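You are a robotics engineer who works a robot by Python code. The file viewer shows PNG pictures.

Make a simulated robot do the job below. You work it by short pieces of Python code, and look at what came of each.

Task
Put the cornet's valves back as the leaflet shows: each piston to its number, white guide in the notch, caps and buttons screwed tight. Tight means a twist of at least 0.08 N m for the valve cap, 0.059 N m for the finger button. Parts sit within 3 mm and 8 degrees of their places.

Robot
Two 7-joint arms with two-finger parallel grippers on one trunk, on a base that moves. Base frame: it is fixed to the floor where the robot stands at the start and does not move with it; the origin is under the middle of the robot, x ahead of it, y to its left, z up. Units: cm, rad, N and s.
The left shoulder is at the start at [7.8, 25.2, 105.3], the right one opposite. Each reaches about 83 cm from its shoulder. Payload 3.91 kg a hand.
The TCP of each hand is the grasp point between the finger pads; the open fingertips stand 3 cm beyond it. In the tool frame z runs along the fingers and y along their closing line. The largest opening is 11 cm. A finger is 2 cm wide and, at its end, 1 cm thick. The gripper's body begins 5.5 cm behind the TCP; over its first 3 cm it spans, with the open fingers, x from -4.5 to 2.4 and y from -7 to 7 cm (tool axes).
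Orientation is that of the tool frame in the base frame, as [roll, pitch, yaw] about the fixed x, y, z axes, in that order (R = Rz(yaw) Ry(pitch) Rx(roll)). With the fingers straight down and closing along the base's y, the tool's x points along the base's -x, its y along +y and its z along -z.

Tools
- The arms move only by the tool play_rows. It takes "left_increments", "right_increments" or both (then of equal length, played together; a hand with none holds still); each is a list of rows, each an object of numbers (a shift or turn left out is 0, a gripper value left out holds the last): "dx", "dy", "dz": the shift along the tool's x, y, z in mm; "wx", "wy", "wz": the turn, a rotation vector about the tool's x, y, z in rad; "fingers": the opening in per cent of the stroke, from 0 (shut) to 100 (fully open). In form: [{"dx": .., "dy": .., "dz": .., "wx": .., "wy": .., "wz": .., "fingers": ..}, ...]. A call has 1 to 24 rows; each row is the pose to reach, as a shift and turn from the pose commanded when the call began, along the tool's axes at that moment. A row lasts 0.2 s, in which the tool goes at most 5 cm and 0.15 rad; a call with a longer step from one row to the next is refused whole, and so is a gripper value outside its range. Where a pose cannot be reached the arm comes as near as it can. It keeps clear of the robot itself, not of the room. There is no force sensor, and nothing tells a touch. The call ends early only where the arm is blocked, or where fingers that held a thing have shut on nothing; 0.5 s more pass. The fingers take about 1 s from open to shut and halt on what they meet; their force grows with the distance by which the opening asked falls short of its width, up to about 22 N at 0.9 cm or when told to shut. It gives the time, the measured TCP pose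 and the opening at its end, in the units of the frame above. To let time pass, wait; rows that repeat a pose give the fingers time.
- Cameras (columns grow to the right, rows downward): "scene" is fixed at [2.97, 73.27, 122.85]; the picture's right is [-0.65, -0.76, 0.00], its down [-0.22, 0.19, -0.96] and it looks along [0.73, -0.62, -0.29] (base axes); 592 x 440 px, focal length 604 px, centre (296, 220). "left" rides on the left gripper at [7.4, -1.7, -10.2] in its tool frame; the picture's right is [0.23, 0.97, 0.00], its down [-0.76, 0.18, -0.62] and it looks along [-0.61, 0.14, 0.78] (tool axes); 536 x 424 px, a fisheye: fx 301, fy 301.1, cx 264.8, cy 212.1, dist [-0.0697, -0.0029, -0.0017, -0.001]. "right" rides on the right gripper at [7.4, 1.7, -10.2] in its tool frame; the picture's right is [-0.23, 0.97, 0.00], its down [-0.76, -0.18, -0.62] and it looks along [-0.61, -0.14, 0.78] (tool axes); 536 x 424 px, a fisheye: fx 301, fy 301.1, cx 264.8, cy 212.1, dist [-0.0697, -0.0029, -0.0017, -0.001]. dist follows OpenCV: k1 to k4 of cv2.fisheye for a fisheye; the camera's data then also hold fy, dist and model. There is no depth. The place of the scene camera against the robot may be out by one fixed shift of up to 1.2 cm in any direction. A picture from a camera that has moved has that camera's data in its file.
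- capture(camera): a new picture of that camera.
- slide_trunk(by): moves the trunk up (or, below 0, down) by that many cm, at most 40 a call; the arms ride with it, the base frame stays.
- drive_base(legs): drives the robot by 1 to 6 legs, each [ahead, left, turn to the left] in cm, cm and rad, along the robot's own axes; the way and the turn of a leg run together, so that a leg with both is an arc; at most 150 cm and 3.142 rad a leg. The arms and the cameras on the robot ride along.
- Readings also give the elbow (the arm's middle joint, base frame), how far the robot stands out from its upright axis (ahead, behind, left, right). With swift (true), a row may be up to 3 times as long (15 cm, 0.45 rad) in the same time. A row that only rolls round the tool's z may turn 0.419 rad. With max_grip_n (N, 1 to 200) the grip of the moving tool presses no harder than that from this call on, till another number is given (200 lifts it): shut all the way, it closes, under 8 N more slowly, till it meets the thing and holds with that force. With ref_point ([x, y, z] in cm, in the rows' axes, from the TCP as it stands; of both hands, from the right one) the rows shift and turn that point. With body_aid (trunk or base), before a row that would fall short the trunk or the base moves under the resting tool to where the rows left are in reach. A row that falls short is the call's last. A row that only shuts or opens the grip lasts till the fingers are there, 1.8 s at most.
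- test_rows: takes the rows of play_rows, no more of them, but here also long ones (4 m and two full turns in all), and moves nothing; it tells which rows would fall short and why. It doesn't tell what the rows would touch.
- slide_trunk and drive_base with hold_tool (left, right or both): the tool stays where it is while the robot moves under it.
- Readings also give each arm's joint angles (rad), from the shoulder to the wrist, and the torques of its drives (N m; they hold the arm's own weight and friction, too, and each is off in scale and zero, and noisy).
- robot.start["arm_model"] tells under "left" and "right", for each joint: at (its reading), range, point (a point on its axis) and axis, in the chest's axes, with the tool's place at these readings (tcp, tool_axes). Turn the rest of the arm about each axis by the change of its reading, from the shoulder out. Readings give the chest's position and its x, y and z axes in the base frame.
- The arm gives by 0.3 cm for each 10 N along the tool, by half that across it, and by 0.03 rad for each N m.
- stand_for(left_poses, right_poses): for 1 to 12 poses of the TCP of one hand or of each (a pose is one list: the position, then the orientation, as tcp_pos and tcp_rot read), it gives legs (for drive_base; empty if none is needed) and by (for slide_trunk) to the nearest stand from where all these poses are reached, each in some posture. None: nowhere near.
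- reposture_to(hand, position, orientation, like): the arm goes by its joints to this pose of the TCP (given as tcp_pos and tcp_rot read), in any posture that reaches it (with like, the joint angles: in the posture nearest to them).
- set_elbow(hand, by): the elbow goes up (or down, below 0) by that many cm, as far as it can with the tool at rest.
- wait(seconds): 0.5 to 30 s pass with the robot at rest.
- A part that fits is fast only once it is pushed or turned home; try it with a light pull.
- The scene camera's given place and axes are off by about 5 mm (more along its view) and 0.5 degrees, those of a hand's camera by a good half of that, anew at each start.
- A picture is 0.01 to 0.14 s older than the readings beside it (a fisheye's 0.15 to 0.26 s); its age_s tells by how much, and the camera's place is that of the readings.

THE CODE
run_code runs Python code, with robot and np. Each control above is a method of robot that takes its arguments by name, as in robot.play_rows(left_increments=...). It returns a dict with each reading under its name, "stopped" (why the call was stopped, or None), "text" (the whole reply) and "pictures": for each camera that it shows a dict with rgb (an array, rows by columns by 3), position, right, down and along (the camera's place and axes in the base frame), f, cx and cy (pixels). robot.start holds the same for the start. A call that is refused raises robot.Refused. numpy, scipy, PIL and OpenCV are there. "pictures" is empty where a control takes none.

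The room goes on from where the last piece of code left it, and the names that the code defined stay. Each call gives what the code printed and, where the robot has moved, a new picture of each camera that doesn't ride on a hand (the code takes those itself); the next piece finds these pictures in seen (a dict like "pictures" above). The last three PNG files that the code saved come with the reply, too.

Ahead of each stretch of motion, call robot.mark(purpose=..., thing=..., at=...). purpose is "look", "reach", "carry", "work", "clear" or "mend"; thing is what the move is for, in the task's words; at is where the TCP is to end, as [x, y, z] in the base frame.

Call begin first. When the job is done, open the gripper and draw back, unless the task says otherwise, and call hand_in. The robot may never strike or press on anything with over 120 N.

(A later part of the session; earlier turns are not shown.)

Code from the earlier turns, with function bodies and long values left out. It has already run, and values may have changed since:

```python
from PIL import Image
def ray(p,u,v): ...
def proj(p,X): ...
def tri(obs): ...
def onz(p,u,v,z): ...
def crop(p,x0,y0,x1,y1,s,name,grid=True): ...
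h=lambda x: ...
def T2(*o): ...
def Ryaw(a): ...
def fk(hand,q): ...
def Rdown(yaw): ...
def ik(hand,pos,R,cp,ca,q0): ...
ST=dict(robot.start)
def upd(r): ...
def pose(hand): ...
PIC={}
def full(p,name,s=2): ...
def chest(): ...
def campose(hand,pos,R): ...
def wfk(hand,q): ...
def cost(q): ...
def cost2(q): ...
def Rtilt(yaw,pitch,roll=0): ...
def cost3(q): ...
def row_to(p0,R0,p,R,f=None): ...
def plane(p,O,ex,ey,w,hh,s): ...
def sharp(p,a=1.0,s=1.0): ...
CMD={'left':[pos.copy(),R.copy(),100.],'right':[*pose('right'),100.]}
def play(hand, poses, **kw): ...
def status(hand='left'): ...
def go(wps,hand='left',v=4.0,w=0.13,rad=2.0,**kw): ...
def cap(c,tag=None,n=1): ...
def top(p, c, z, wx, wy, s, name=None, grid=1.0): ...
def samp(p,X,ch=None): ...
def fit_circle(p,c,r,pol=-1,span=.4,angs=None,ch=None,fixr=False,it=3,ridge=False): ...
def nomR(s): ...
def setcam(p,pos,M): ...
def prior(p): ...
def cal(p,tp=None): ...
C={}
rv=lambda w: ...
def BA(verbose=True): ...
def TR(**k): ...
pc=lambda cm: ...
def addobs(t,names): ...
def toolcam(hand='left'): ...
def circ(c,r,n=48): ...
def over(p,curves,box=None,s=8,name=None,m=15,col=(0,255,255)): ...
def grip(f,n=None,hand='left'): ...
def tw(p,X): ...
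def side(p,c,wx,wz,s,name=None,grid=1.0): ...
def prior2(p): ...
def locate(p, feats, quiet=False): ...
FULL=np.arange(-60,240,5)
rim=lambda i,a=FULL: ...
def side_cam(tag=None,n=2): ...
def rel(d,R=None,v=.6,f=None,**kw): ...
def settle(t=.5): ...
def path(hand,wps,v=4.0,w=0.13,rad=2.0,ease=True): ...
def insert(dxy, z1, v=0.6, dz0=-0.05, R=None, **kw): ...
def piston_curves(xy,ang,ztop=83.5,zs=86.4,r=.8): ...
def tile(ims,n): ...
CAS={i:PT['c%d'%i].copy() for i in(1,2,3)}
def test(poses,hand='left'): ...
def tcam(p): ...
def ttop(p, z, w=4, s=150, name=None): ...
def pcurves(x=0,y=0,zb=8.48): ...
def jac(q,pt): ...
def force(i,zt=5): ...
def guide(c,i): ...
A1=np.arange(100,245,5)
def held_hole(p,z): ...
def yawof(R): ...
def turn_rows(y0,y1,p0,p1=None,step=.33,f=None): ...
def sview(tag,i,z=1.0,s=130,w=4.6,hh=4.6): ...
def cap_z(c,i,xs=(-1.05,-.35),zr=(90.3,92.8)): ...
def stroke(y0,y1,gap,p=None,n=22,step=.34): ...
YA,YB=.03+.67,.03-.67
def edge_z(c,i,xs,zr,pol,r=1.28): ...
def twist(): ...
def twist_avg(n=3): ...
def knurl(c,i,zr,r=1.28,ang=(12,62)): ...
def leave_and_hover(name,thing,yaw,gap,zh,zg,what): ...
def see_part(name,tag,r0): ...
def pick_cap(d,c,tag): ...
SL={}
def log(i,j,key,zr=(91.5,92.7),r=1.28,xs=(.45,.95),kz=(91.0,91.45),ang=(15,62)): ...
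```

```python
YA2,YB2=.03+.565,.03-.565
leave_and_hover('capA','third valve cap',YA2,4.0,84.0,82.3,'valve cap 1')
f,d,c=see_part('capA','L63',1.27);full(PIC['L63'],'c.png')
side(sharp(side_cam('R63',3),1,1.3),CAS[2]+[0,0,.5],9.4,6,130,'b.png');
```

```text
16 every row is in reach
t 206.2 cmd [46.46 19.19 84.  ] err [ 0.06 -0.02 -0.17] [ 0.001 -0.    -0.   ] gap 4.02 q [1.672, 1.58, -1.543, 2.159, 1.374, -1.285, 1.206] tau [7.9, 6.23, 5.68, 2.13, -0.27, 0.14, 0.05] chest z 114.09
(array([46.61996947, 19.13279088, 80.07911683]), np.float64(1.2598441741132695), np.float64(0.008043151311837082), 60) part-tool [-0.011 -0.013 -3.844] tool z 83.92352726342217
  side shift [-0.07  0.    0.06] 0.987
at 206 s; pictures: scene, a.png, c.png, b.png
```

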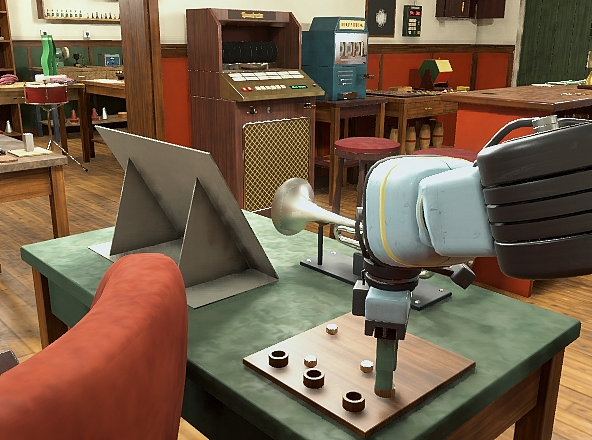

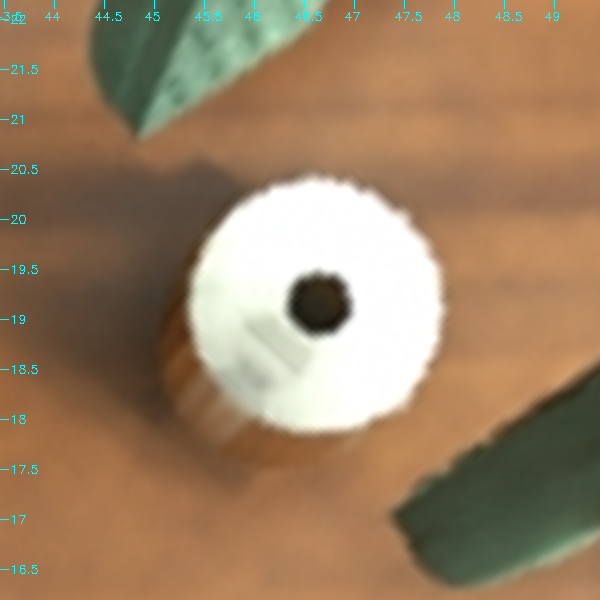

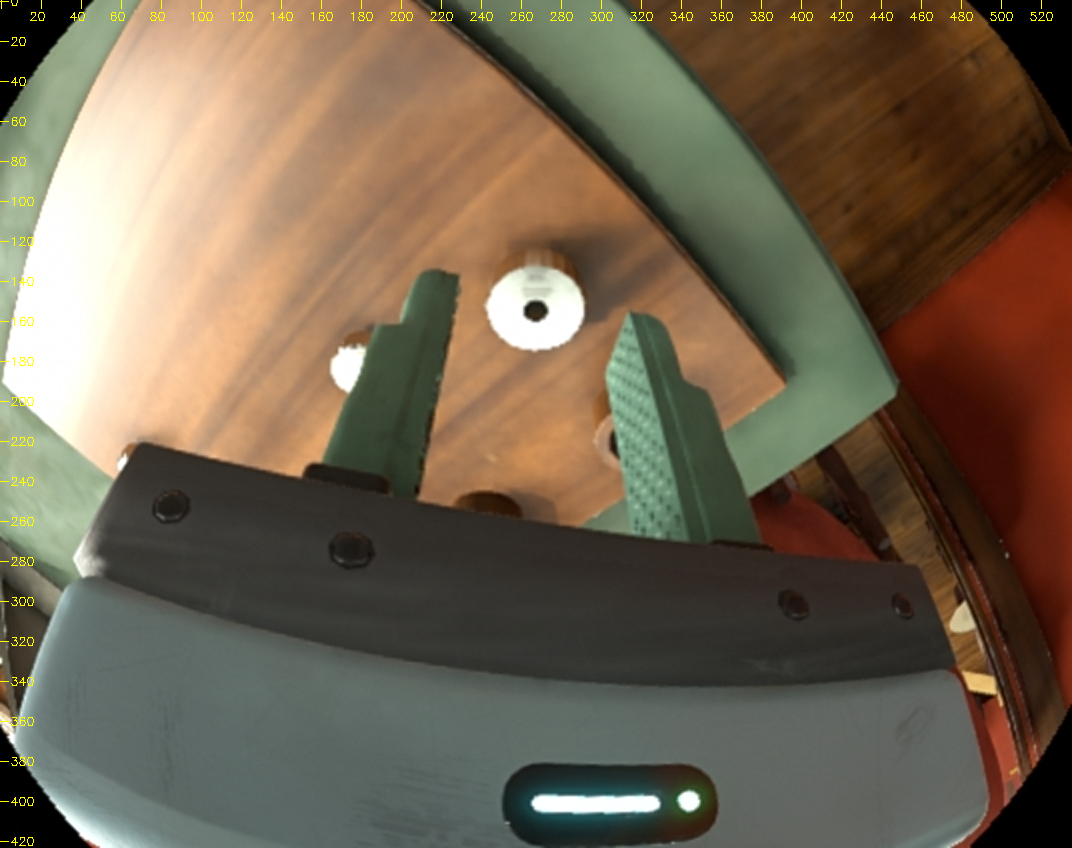

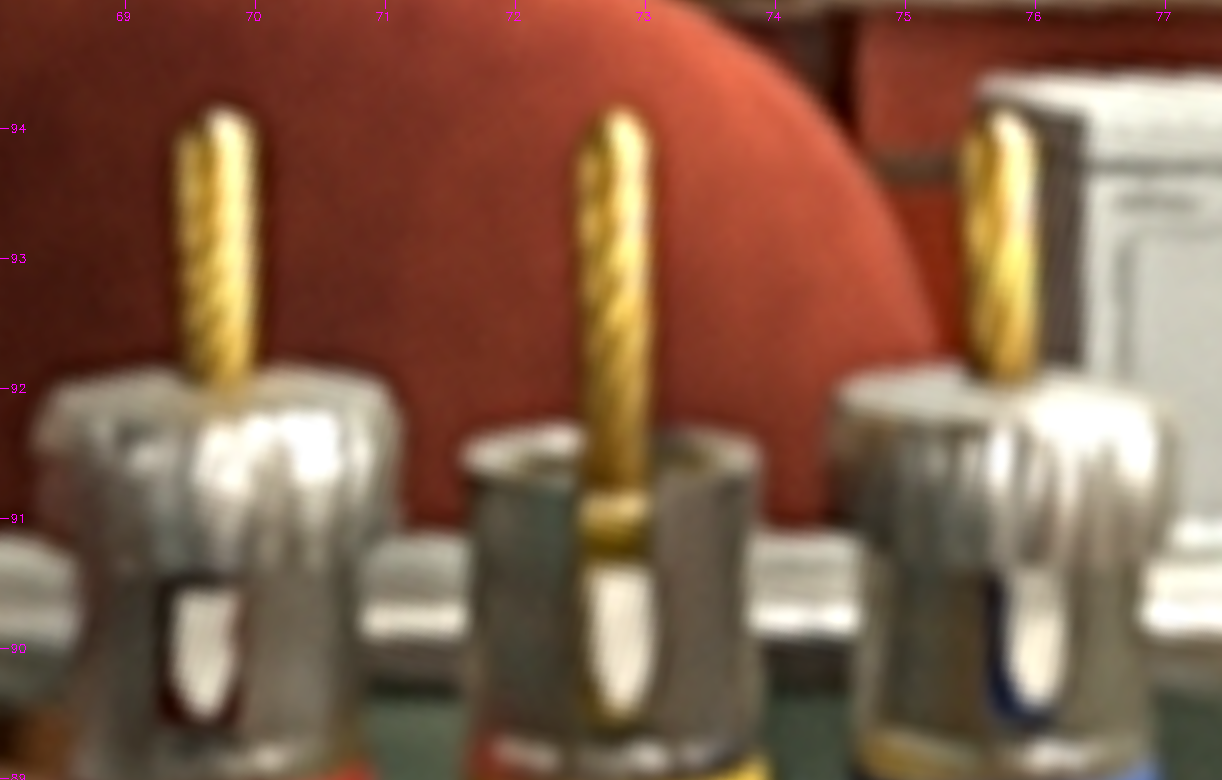

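```python
HELD=pick_cap(d,c,'L64')
robot.mark(purpose='carry',thing='valve cap onto casing 2',at=[72.74,-9.76,94.3])
p0=CMD['left'][0]
go([(p0+[0,0,6],None,None),(p0+[7,-7,15],None,None),([71.9,-8.2,100.5],None,None),([72.69,-9.7,97.7],None,None)],rad=3)
ZC=91.92
capf=lambda i,a=FULL:(np.array([*CAS[i][:2],ZC]),1.27,a,-1)
p=cap('left','L65',2);c=C['L65']=locate(p,[rim(2,A1),capf(1)])
HELD=held_hole(p,HELD[2]);print('hole',(tw(c,HELD)-CAS[2]).round(2))
over(c,[circ(CAS[2],1.115),circ(capf(1)[0],1.27)]+[circ(CAS[i]+[0,0,2.6],.15,12) for i in(1,2)]+[tw(c,circ(HELD,1.27))],s=7,m=10,name='a.png')
side(sharp(side_cam('R65'),1,1.3),CAS[2]+[0,0,2],6,6,150,'b.png',.5);
```

```text
t 207.1 cmd [46.45 19.18 82.41] err [ 0.07 -0.09 -0.08] [ 0.001 -0.    -0.   ] gap 4.02 q [1.642, 1.564, -1.56, 2.142, 1.346, -1.244, 1.213] tau [7.9, 6.25, 6.0, 2.22, -0.21, 0.04, 0.08] chest z 114.09
t 207.7 cmd [46.45 19.18 82.41] err [ 0.07 -0.08 -0.09] [ 0.001 -0.    -0.   ] gap 2.59 q [1.642, 1.564, -1.56, 2.142, 1.346, -1.244, 1.213] tau [7.81, 5.95, 5.82, 2.4, -0.19, 0.03, 0.08] chest z 114.09
  hole in tool [-0.066  0.011  2.276] 0.315
t 211.3 cmd [72.69 -9.7  97.7 ] err [ 0.   -0.14  0.07] [ 0.001 -0.    -0.   ] gap 2.61 q [2.033, 0.414, -1.44, 1.243, 1.517, -1.689, 1.422] tau [20.58, 0.99, 6.63, 1.19, -0.29, 0.15, 0.04] chest z 114.1
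  feat [72.7 -9.8 91.5] (array([0.21 , 0.147]), np.float64(0.022), 25, 29)
  feat [69.7 -9.8 91.9] (array([-0.003, -0.066]), np.float64(0.011), 60, 60)
  tool at [72.633 -9.747 97.532] minus cmd [-0.057 -0.047 -0.168] minus reading [-0.018  0.052 -0.129] rot vs cmd [ 0.0014  0.0005 -0.0027]
  hole in tool [-0.067  0.     2.276] 0.314
hole [-0.05  0.05  3.77]
  side shift [-0.07  0.    0.06] 0.988
at 211 s; pictures: scene, a.png, b.png
```

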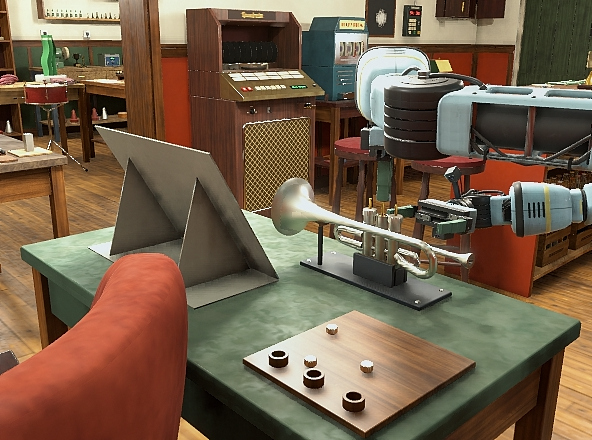

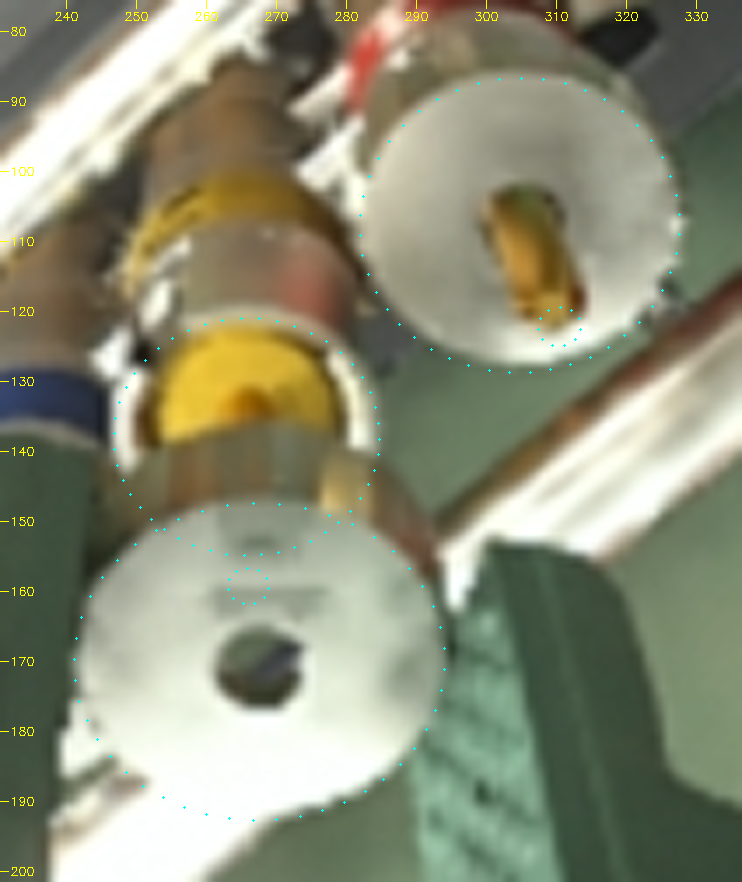

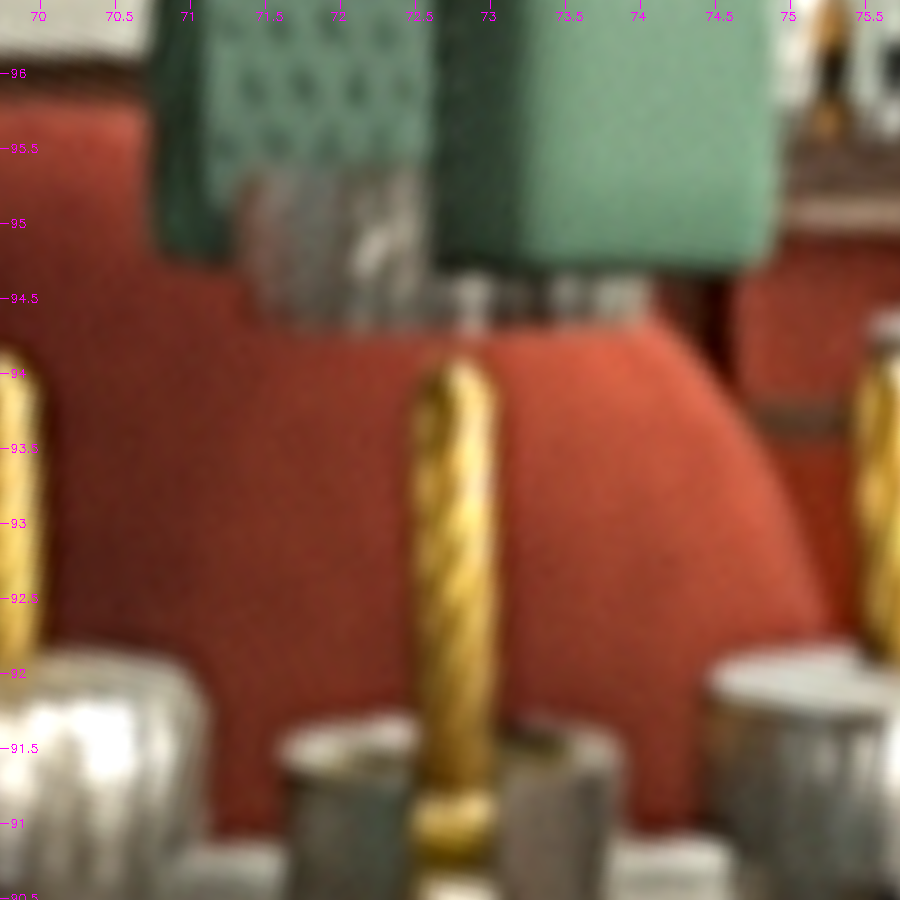

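```python
insert([.04,-.04],94.12,v=.45,dz0=-.25);force(2,3)
p=cap('left','L66',1);crop(p,190,80,350,220,5,'a.png')
side(sharp(side_cam('R66'),1,1.3),CAS[2]+[0,0,.5],10,6,110,'b.png');
```

```text
t 213.5 cmd [72.73 -9.74 94.12] err [-0.06  0.04  0.38] [ 0.003  0.001 -0.   ] gap 2.61 q [2.0, 0.415, -1.48, 1.241, 1.504, -1.628, 1.421] tau [17.6, 1.4, 4.9, 1.66, -0.18, 0.24, 0.12] chest z 114.09
  force on hand [-0.4  0.7  6.2] twist 0.03
  side shift [-0.05  0.    0.05] 0.986
at 214 s; pictures: scene, a.png, b.png
```

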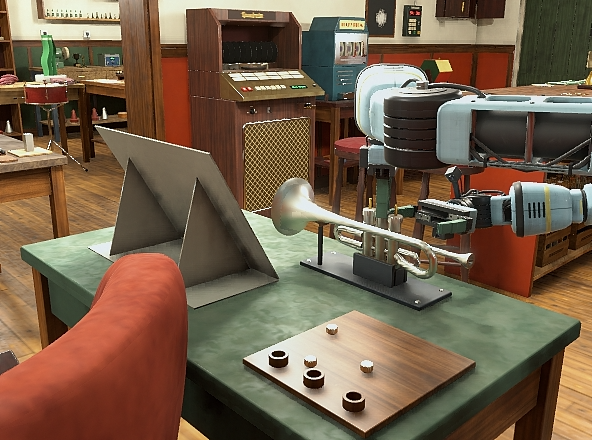

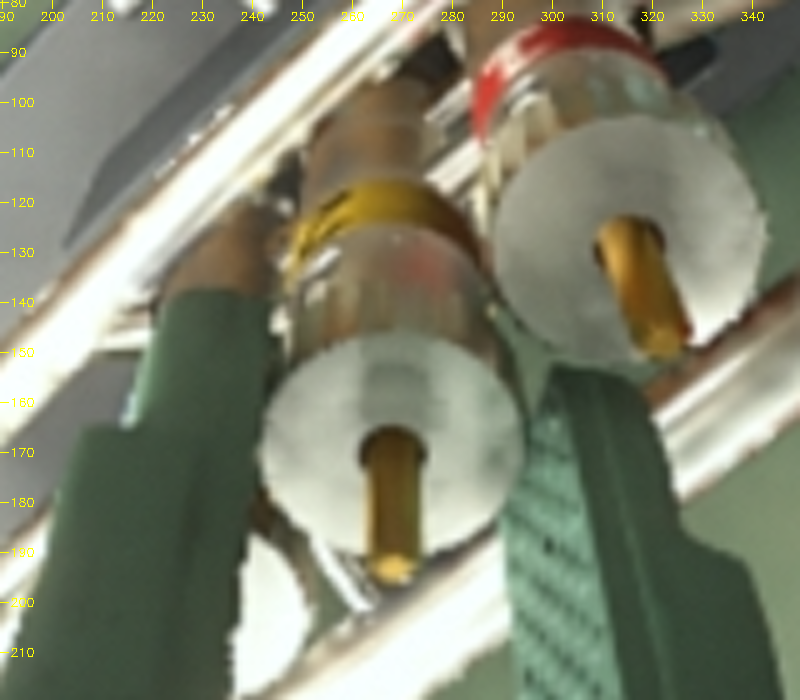

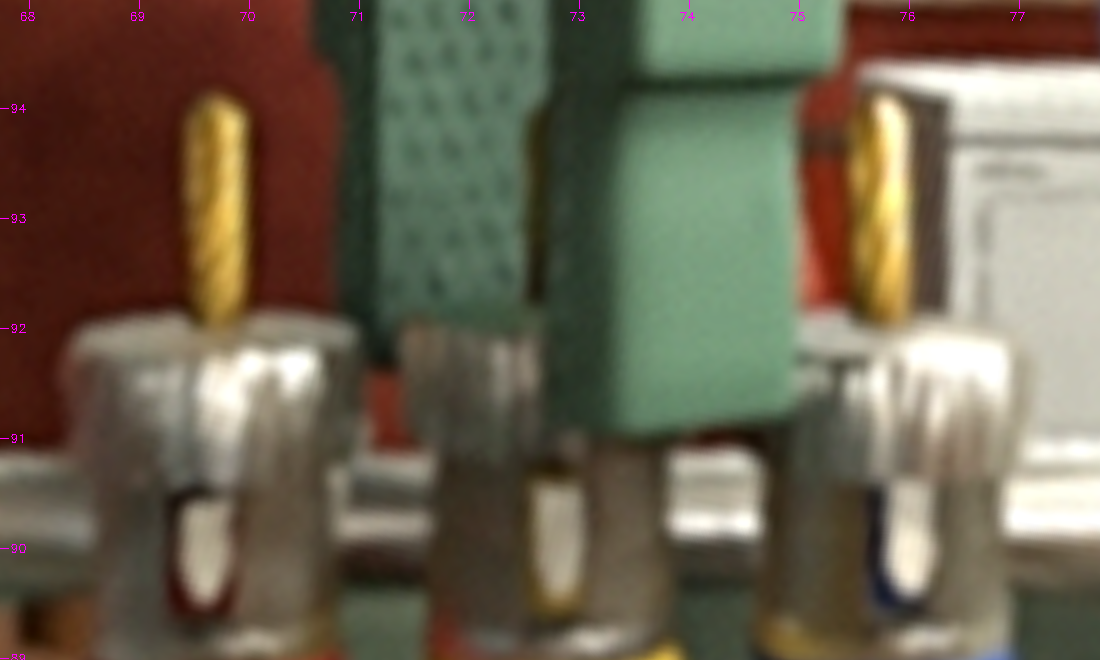

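```python
robot.mark(purpose='work',thing='screw valve cap 2 tight',at=[72.72,-9.78,94.25])
play('left',turn_rows(YA2,YB2,CMD['left'][0],step=.29));status();force(2,3)
log(2,1,'cap2')
for j in range(2,6):
    stroke(YA2,YB2,3.3,[72.72,-9.79,94.25],step=.38);force(2,3);log(2,j,'cap2')
    if ST['stopped']: break
Image.fromarray(tile([sview(x[0],2,.3,w=3.6,hh=3.5,s=110) for x in SL['cap2'][-4:]],4)).save('b.png')
```

```text
t 214.7 cmd [72.73 -9.74 94.12] err [-0.06  0.06  0.35] [-0.003 -0.005  0.006] gap 2.6 q [1.997, 0.421, -1.478, 1.246, 1.504, -1.62, 0.298] tau [17.66, 1.16, 5.26, 1.87, -0.19, 0.39, 0.04] chest z 114.05
  force on hand [-0.9  1.3  5.9] twist -0.05
  side shift [-0.03  0.    0.06] 0.984
== stroke 1 twist 0.05 top 92.185 knurl same 0.00
t 217.8 cmd [72.72 -9.79 94.25] err [-0.03  0.19 -0.09] [ 0.003  0.003 -0.002] gap 2.59 q [2.016, 0.417, -1.504, 1.244, 1.524, -1.614, 0.293] tau [21.32, 0.52, 7.0, 1.72, -0.29, 0.54, 0.06] chest z 113.87
  force on hand [-1.7  1.5  0.1] twist -0.03
  side shift [-0.07  0.    0.1 ] 0.985
== stroke 2 twist 0.03 top 92.170 knurl same -0.32
t 220.7 cmd [72.72 -9.79 94.25] err [-0.02  0.2  -0.06] [-0.001  0.001  0.001] gap 2.65 q [2.005, 0.421, -1.487, 1.246, 1.515, -1.62, 0.293] tau [20.96, -0.44, 6.73, 1.62, 0.05, 0.43, 0.04] chest z 113.91
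  force on hand [-0.3  2.1  0.6] twist -0.05
  side shift [-0.06  0.    0.05] 0.984
== stroke 3 twist 0.05 top 92.155 knurl same -0.45
t 223.6 cmd [72.72 -9.79 94.25] err [-0.04  0.2  -0.1 ] [0.002 0.001 0.   ] gap 2.65 q [2.004, 0.417, -1.487, 1.244, 1.511, -1.625, 0.295] tau [21.58, -0.52, 6.96, 2.14, 0.07, 0.47, 0.05] chest z 113.92
  force on hand [-0.3  2.4 -0.4] twist -0.04
  side shift [-0.05  0.    0.05] 0.982
== stroke 4 twist 0.04 top 92.145 knurl same -0.18
t 226.4 cmd [72.72 -9.79 94.25] err [-0.03  0.2  -0.11] [ 0.001  0.004 -0.001] gap 2.62 q [2.007, 0.417, -1.499, 1.241, 1.522, -1.614, 0.29] tau [21.76, 0.55, 6.96, 1.4, -0.29, 0.56, 0.03] chest z 114.06
  force on hand [-1.9  1.5 -0.2] twist -0.06
  side shift [-0.05  0.   -0.02] 0.979
== stroke 5 twist 0.06 top 92.125 knurl same 0.08
at 226 s; pictures: scene, b.png
```

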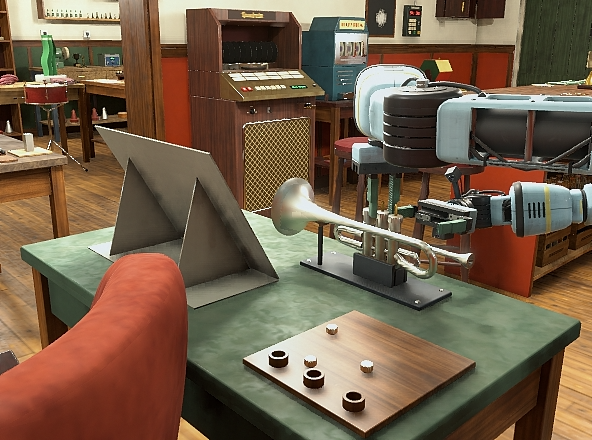

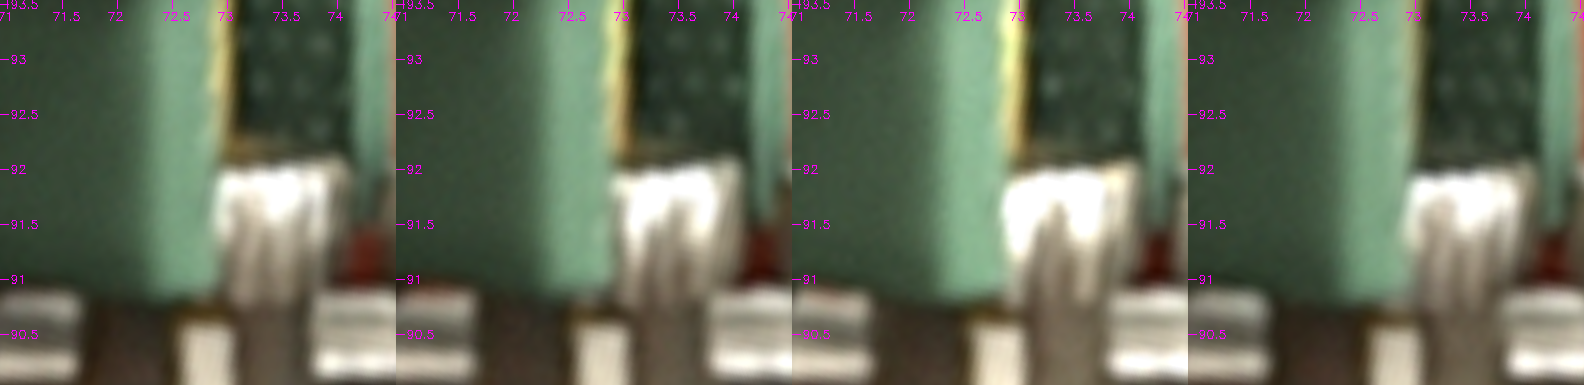

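```python
for j in range(6,17):
    stroke(YA2,YB2,3.3,[72.69,-9.72,94.25],step=.38);force(2,3);cor,z=log(2,j,'cap2')
    if ST['stopped'] or (twist()>.11 and (z<92.03 or cor>.93)) or (cor>.95 and j>13): break
Image.fromarray(tile([sview(x[0],2,.3,w=3.6,hh=3.5,s=110) for x in SL['cap2'][-4:]],4)).save('b.png')
```

```text
t 229.7 cmd [72.69 -9.72 94.25] err [ 0.09 -0.04  0.08] [-0.003  0.002  0.   ] gap 2.56 q [2.012, 0.417, -1.499, 1.241, 1.524, -1.614, 0.291] tau [20.99, 1.03, 6.74, 1.35, -0.12, -0.07, 0.09] chest z 113.91
  force on hand [ 0.6 -0.1 -0.4] twist 0.0
  side shift [-0.08  0.    0.06] 0.985
== stroke 6 twist -0.00 top 92.110 knurl same -0.80
t 232.5 cmd [72.69 -9.72 94.25] err [0.08 0.03 0.01] [-0.    -0.003 -0.002] gap 2.6 q [2.018, 0.422, -1.51, 1.25, 1.525, -1.606, 0.297] tau [21.28, 1.48, 6.34, 2.0, 0.21, -0.5, 0.1] chest z 113.92
  force on hand [ 3.1 -0.6 -1.1] twist 0.01
  side shift [-0.08  0.    0.07] 0.985
== stroke 7 twist -0.01 top 92.100 knurl same 0.54
t 235.4 cmd [72.69 -9.72 94.25] err [ 0.04  0.06 -0.03] [-0.001  0.004  0.   ] gap 2.61 q [2.011, 0.419, -1.503, 1.244, 1.524, -1.611, 0.293] tau [20.78, 1.3, 6.85, 1.58, -0.22, -0.05, 0.05] chest z 114.01
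  force on hand [ 0.3 -0.2 -0.3] twist -0.04
  side shift [-0.07  0.    0.05] 0.984
== stroke 8 twist 0.04 top 92.080 knurl same -0.84
t 238.7 cmd [72.69 -9.72 94.25] err [0.05 0.06 0.04] [ 0.001  0.003 -0.002] gap 2.62 q [2.012, 0.419, -1.501, 1.246, 1.522, -1.613, 0.293] tau [20.58, 1.61, 6.41, 1.33, -0.08, -0.05, 0.07] chest z 113.96
  force on hand [ 0.7 -0.1  0.5] twist -0.02
  side shift [-0.07  0.    0.02] 0.986
== stroke 9 twist 0.01 top 92.065 knurl same -0.62
t 241.6 cmd [72.69 -9.72 94.25] err [ 0.08  0.03 -0.04] [ 0.002 -0.001  0.   ] gap 2.63 q [1.998, 0.417, -1.485, 1.243, 1.506, -1.62, 0.291] tau [21.19, 1.34, 6.47, 1.16, -0.3, -0.05, 0.04] chest z 114.05
  force on hand [-0.  -0.6 -0.1] twist -0.05
  side shift [-0.07  0.    0.07] 0.984
== stroke 10 twist 0.05 top 92.055 knurl same 0.85
t 244.4 cmd [72.69 -9.72 94.25] err [ 0.06  0.04 -0.01] [ 0.    -0.007 -0.002] gap 2.58 q [2.005, 0.424, -1.487, 1.257, 1.508, -1.618, 0.298] tau [20.45, 2.37, 5.78, 1.84, -0.05, -0.57, 0.07] chest z 113.84
  force on hand [ 2.5 -1.6  0.5] twist -0.02
  side shift [-0.11  0.    0.07] 0.983
== stroke 11 twist 0.01 top 92.030 knurl same -0.60
t 247.3 cmd [72.69 -9.72 94.25] err [-0.07 -0.02  0.05] [ 0.002  0.001 -0.004] gap 2.57 q [1.998, 0.419, -1.482, 1.246, 1.506, -1.623, 0.288] tau [21.08, 1.07, 6.68, 1.43, -0.21, 0.05, 0.01] chest z 114.0
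  force on hand [-0.   0.1 -0.1] twist -0.08
  side shift [-0.06  0.    0.07] 0.985
== stroke 12 twist 0.08 top 92.035 knurl same 0.09
t 250.2 cmd [72.69 -9.72 94.25] err [-0.06 -0.02  0.04] [-0.001  0.001 -0.001] gap 2.58 q [2.009, 0.421, -1.504, 1.248, 1.522, -1.607, 0.293] tau [21.88, 1.53, 6.03, 1.71, -0.11, -0.13, 0.06] chest z 114.05
  force on hand [ 0.9 -0.4 -0.5] twist -0.03
  side shift [-0.06  0.    0.07] 0.985
== stroke 13 twist 0.03 top 92.025 knurl same -0.53
t 253.1 cmd [72.69 -9.72 94.25] err [-0.1  -0.01  0.03] [ 0.003 -0.004  0.   ] gap 2.55 q [2.0, 0.421, -1.489, 1.251, 1.506, -1.618, 0.298] tau [21.02, -0.64, 7.01, 2.35, 0.15, 0.38, -0.18] chest z 114.16
  force on hand [ 0.3  2.4 -0.1] twist -0.27
  side shift [-0.07  0.    0.07] 0.983
== stroke 14 twist 0.27 top 91.995 knurl same 0.72
at 253 s; pictures: scene, b.png
```

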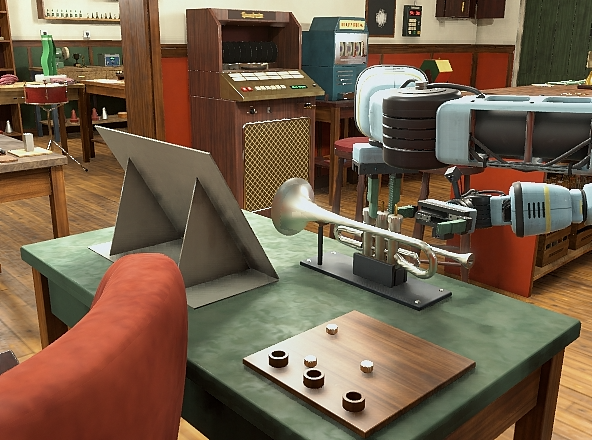

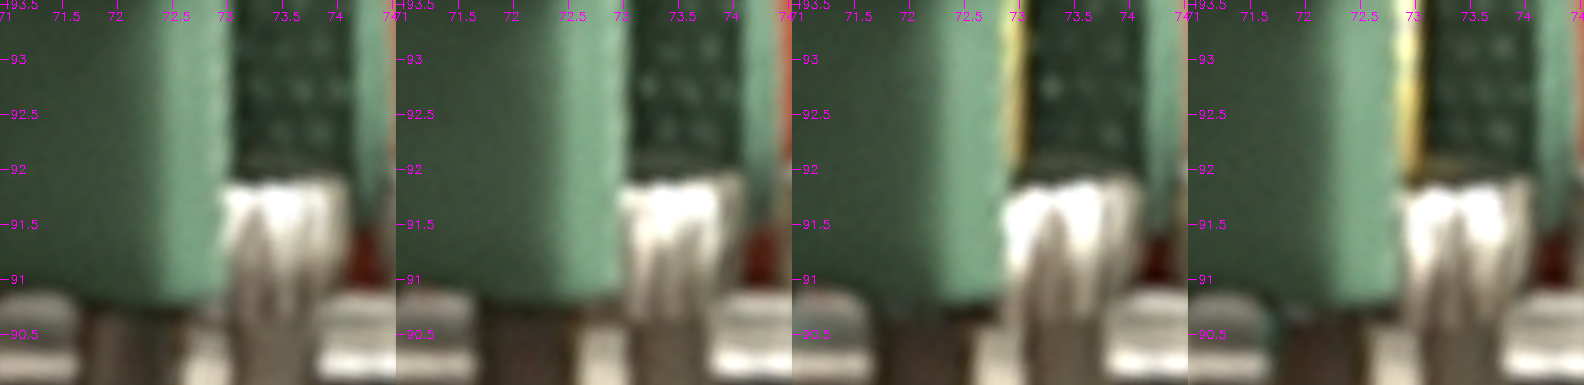

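```python
leave_and_hover('btnC','first finger button',.6,3.2,84.0,82.3,'valve cap 2')
f,d,c=see_part('btnC','L67',.83);full(PIC['L67'],'c.png')
side(sharp(side_cam('R67',3),1,1.3),CAS[2]+[0,0,.5],9.4,6,130,'b.png');
```

```text
15 every row is in reach
t 257.0 cmd [62.5  12.93 84.  ] err [0.08 0.16 0.07] [-0.    -0.003 -0.002] gap 3.35 q [1.803, 1.079, -1.538, 1.679, 1.435, -1.4, 1.216] tau [15.17, 4.03, 7.26, 2.15, -0.25, 0.11, 0.11] chest z 113.85
(array([62.47685459, 12.9929414 , 80.1565849 ]), np.float64(0.8333191945302355), np.float64(0.009703001610314121), 60) part-tool [-0.091 -0.083 -3.968] tool z 84.12425922656615
  side shift [-0.08  0.    0.06] 0.974
at 257 s; pictures: scene, a.png, c.png, b.png
```

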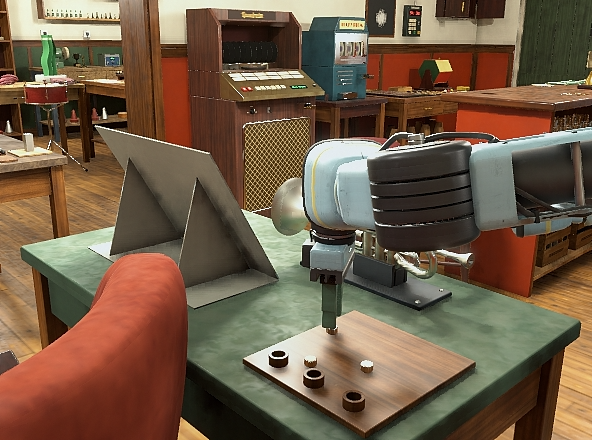

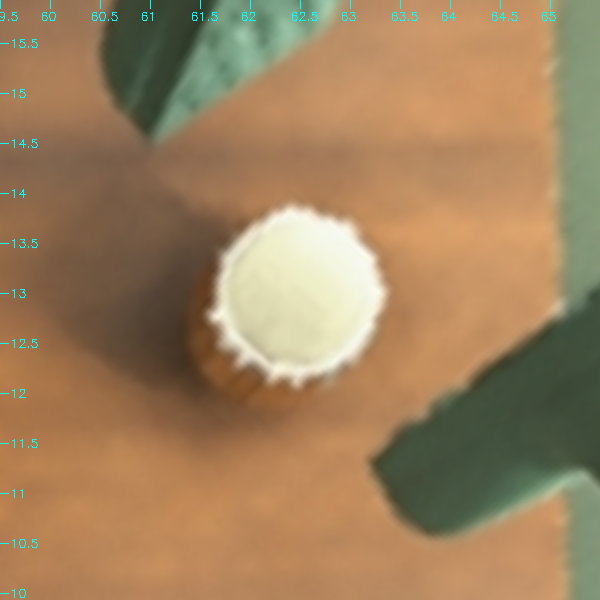

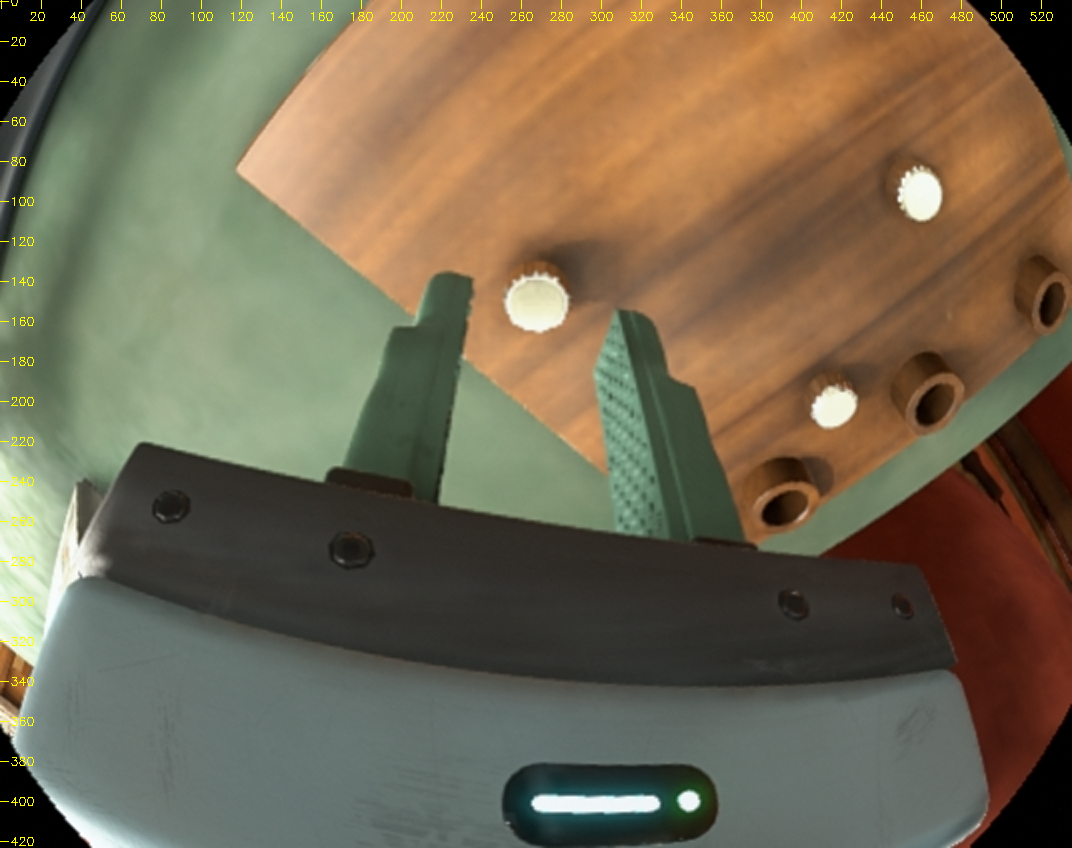

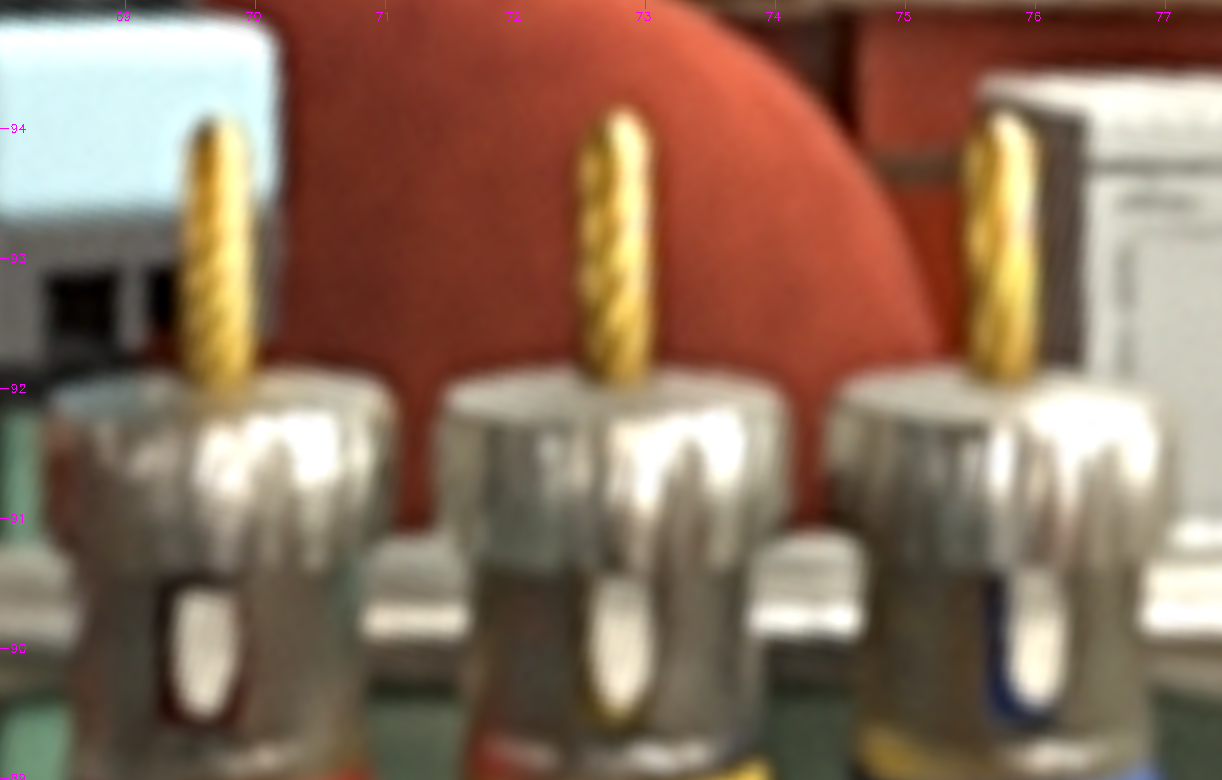

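```python
def held_btn(p,z):
    f=fit_circle(tcam(p),[0,0,z],.83,span=.25,angs=np.r_[np.arange(-60,61,5),np.arange(110,236,5)]);print('  button in tool',f[0].round(3),round(f[1],3),round(f[2],3));return f[0]
def pick_btn(d,c,tag):
    rel([d[0],d[1],82.4-c['tp'][0][2]],v=1.0)
    grip(0,22);assert 1.4<ST['left_finger_gap']<2.0
    p=cap('left',tag,1);c=C[tag]=cal(p,prior2(p))
    return held_btn(p,c['tp'][0][2]-80.16)
HELD=pick_btn(d,c,'L68')
YS=1.6
robot.mark(purpose='carry',thing='finger button onto stem 3',at=[75.74,-9.67,96.8])
p0=CMD['left'][0]
go([(p0+[0,0,6],None,None),(p0+[4,-6,15],Rdown(.95),None),([75.1,-8.2,100.5],Rdown(YS),None),([75.7,-9.62,97.8],None,None)],rad=3)
p=cap('left','L69',2);c=C['L69']=locate(p,[capf(1),capf(2),capf(3,np.arange(170,350,5))])
HELD=held_btn(p,HELD[2]);print('button',(tw(c,HELD)-CAS[3]).round(2))
over(c,[circ(capf(i)[0],1.27) for i in(1,2,3)]+[circ(CAS[i]+[0,0,2.6],.15,12) for i in(1,2,3)]+[tw(c,circ(HELD,.83))],s=7,m=10,name='a.png')
side(sharp(side_cam('R69'),1,1.3),CAS[3]+[0,0,2.5],6,6,150,'b.png',.5);
```

```text
t 258.1 cmd [62.41 12.85 82.28] err [0.06 0.1  0.01] [-0.    -0.003 -0.002] gap 3.35 q [1.77, 1.068, -1.545, 1.669, 1.414, -1.367, 1.218] tau [14.99, 3.71, 6.98, 1.8, -0.21, 0.07, 0.02] chest z 113.85
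t 258.7 cmd [62.41 12.85 82.28] err [0.06 0.1  0.  ] [-0.    -0.003 -0.002] gap 1.65 q [1.77, 1.068, -1.545, 1.667, 1.414, -1.367, 1.218] tau [15.35, 4.16, 6.96, 1.83, -0.19, 0.04, 0.1] chest z 113.85
  button in tool [-0.117 -0.006  2.175] 0.833 0.007
t 261.6 cmd [75.7  -9.62 97.8 ] err [ 0.08 -0.02  0.04] [-0.003 -0.001 -0.002] gap 1.65 q [2.044, 0.323, -1.443, 1.025, 1.508, -1.679, 2.3] tau [22.26, 1.6, 5.19, 1.74, -0.24, 0.03, 0.05] chest z 114.2
  feat [69.7 -9.8 91.9] (array([ 0.188, -0.041]), np.float64(0.016), 55, 60)
  feat [72.7 -9.8 91.9] (array([ 0.153, -0.083]), np.float64(0.025), 48, 60)
  feat [75.7 -9.7 91.9] (array([0.138, 0.013]), np.float64(0.012), 36, 36)
  tool at [75.714 -9.674 97.917] minus cmd [ 0.014 -0.054  0.117] minus reading [-0.136  0.022  0.055] rot vs cmd [-0.0034  0.001  -0.0041]
  button in tool [-0.124 -0.     2.175] 0.828 0.024
button [-0.03  0.12  4.26]
  side shift [-0.06  0.    0.06] 0.96
at 262 s; pictures: scene, a.png, b.png
```

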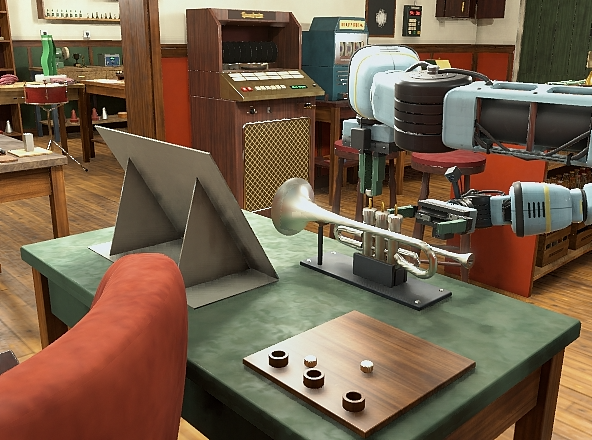

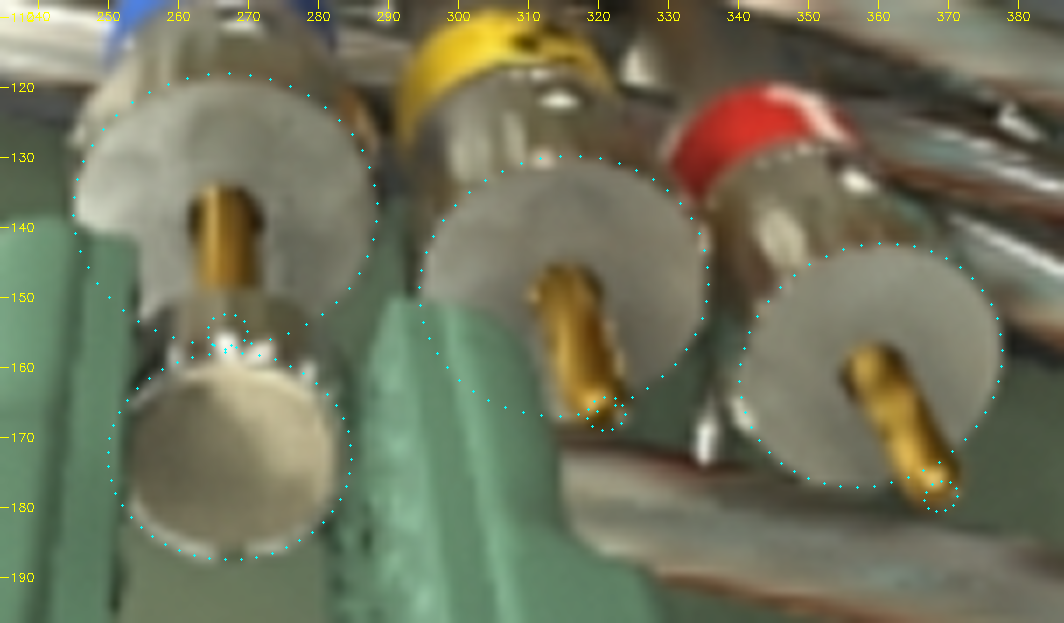

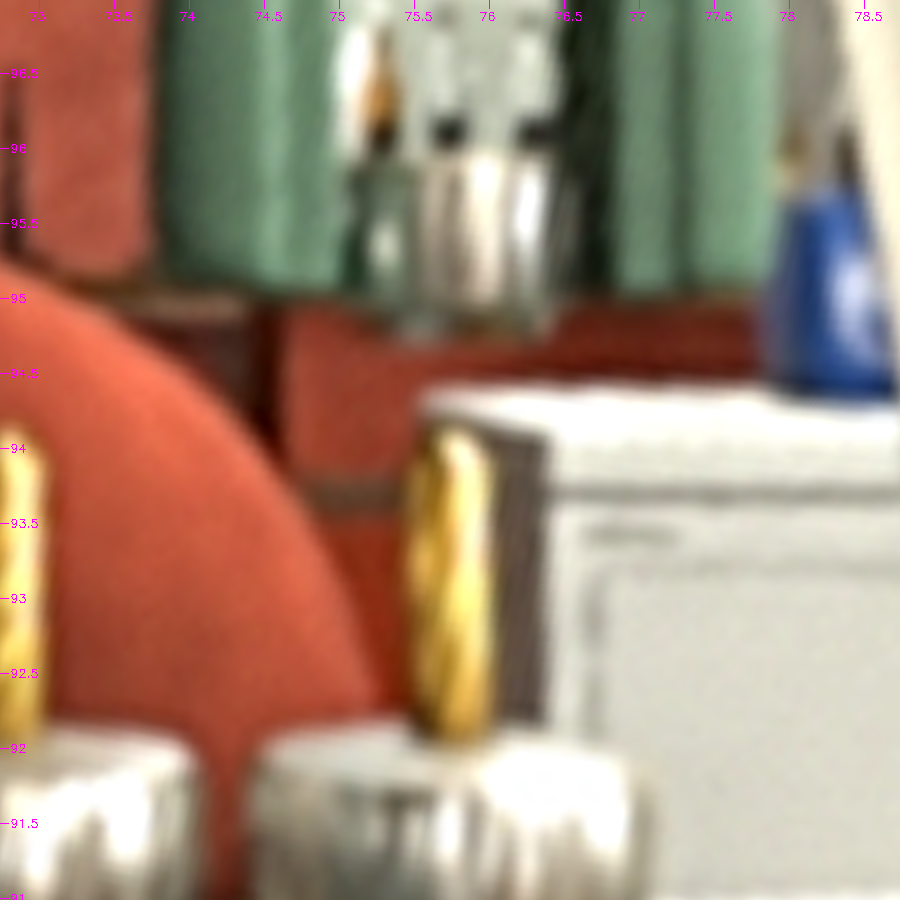

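```python
settle()
p=cap('left','L70',2);c=C['L70']=locate(p,[capf(1),capf(2),capf(3,np.arange(170,350,5))])
HELD=held_btn(p,HELD[2]);print('button',(tw(c,HELD)-CAS[3]).round(2))
over(c,[circ(capf(i)[0],1.27) for i in(1,2,3)]+[circ(CAS[i]+[0,0,2.6],.15,12) for i in(1,2,3)]+[tw(c,circ(HELD,.83))],s=7,m=10,name='a.png')
side(sharp(side_cam('R70'),1,1.3),CAS[3]+[0,0,2.5],6,6,150,'b.png',.5);
s_=cal(cap('scene',None,2));crop(s_,355,180,405,220,18,'c.png');
```

```text
t 262.1 cmd [75.7  -9.62 97.8 ] err [ 0.07 -0.01  0.04] [-0.003 -0.001 -0.002] gap 1.65 q [2.044, 0.323, -1.443, 1.026, 1.508, -1.679, 2.299] tau [22.81, 1.48, 5.43, 1.58, -0.23, 0.02, 0.05] chest z 114.21
  feat [69.7 -9.8 91.9] (array([0.038, 0.038]), np.float64(0.017), 54, 60)
  feat [72.7 -9.8 91.9] (array([0.041, 0.053]), np.float64(0.027), 51, 60)
  feat [75.7 -9.7 91.9] (array([0.05 , 0.084]), np.float64(0.011), 36, 36)
  tool at [75.793 -9.739 97.85 ] minus cmd [ 0.093 -0.119  0.05 ] minus reading [-0.045 -0.049 -0.017] rot vs cmd [-0.0035  0.0004 -0.0048]
  button in tool [-0.12  -0.003  2.175] 0.831 0.022
button [0.05 0.05 4.19]
  side shift [-0.07  0.    0.06] 0.959
at 262 s; pictures: scene, a.png, b.png, c.png
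```

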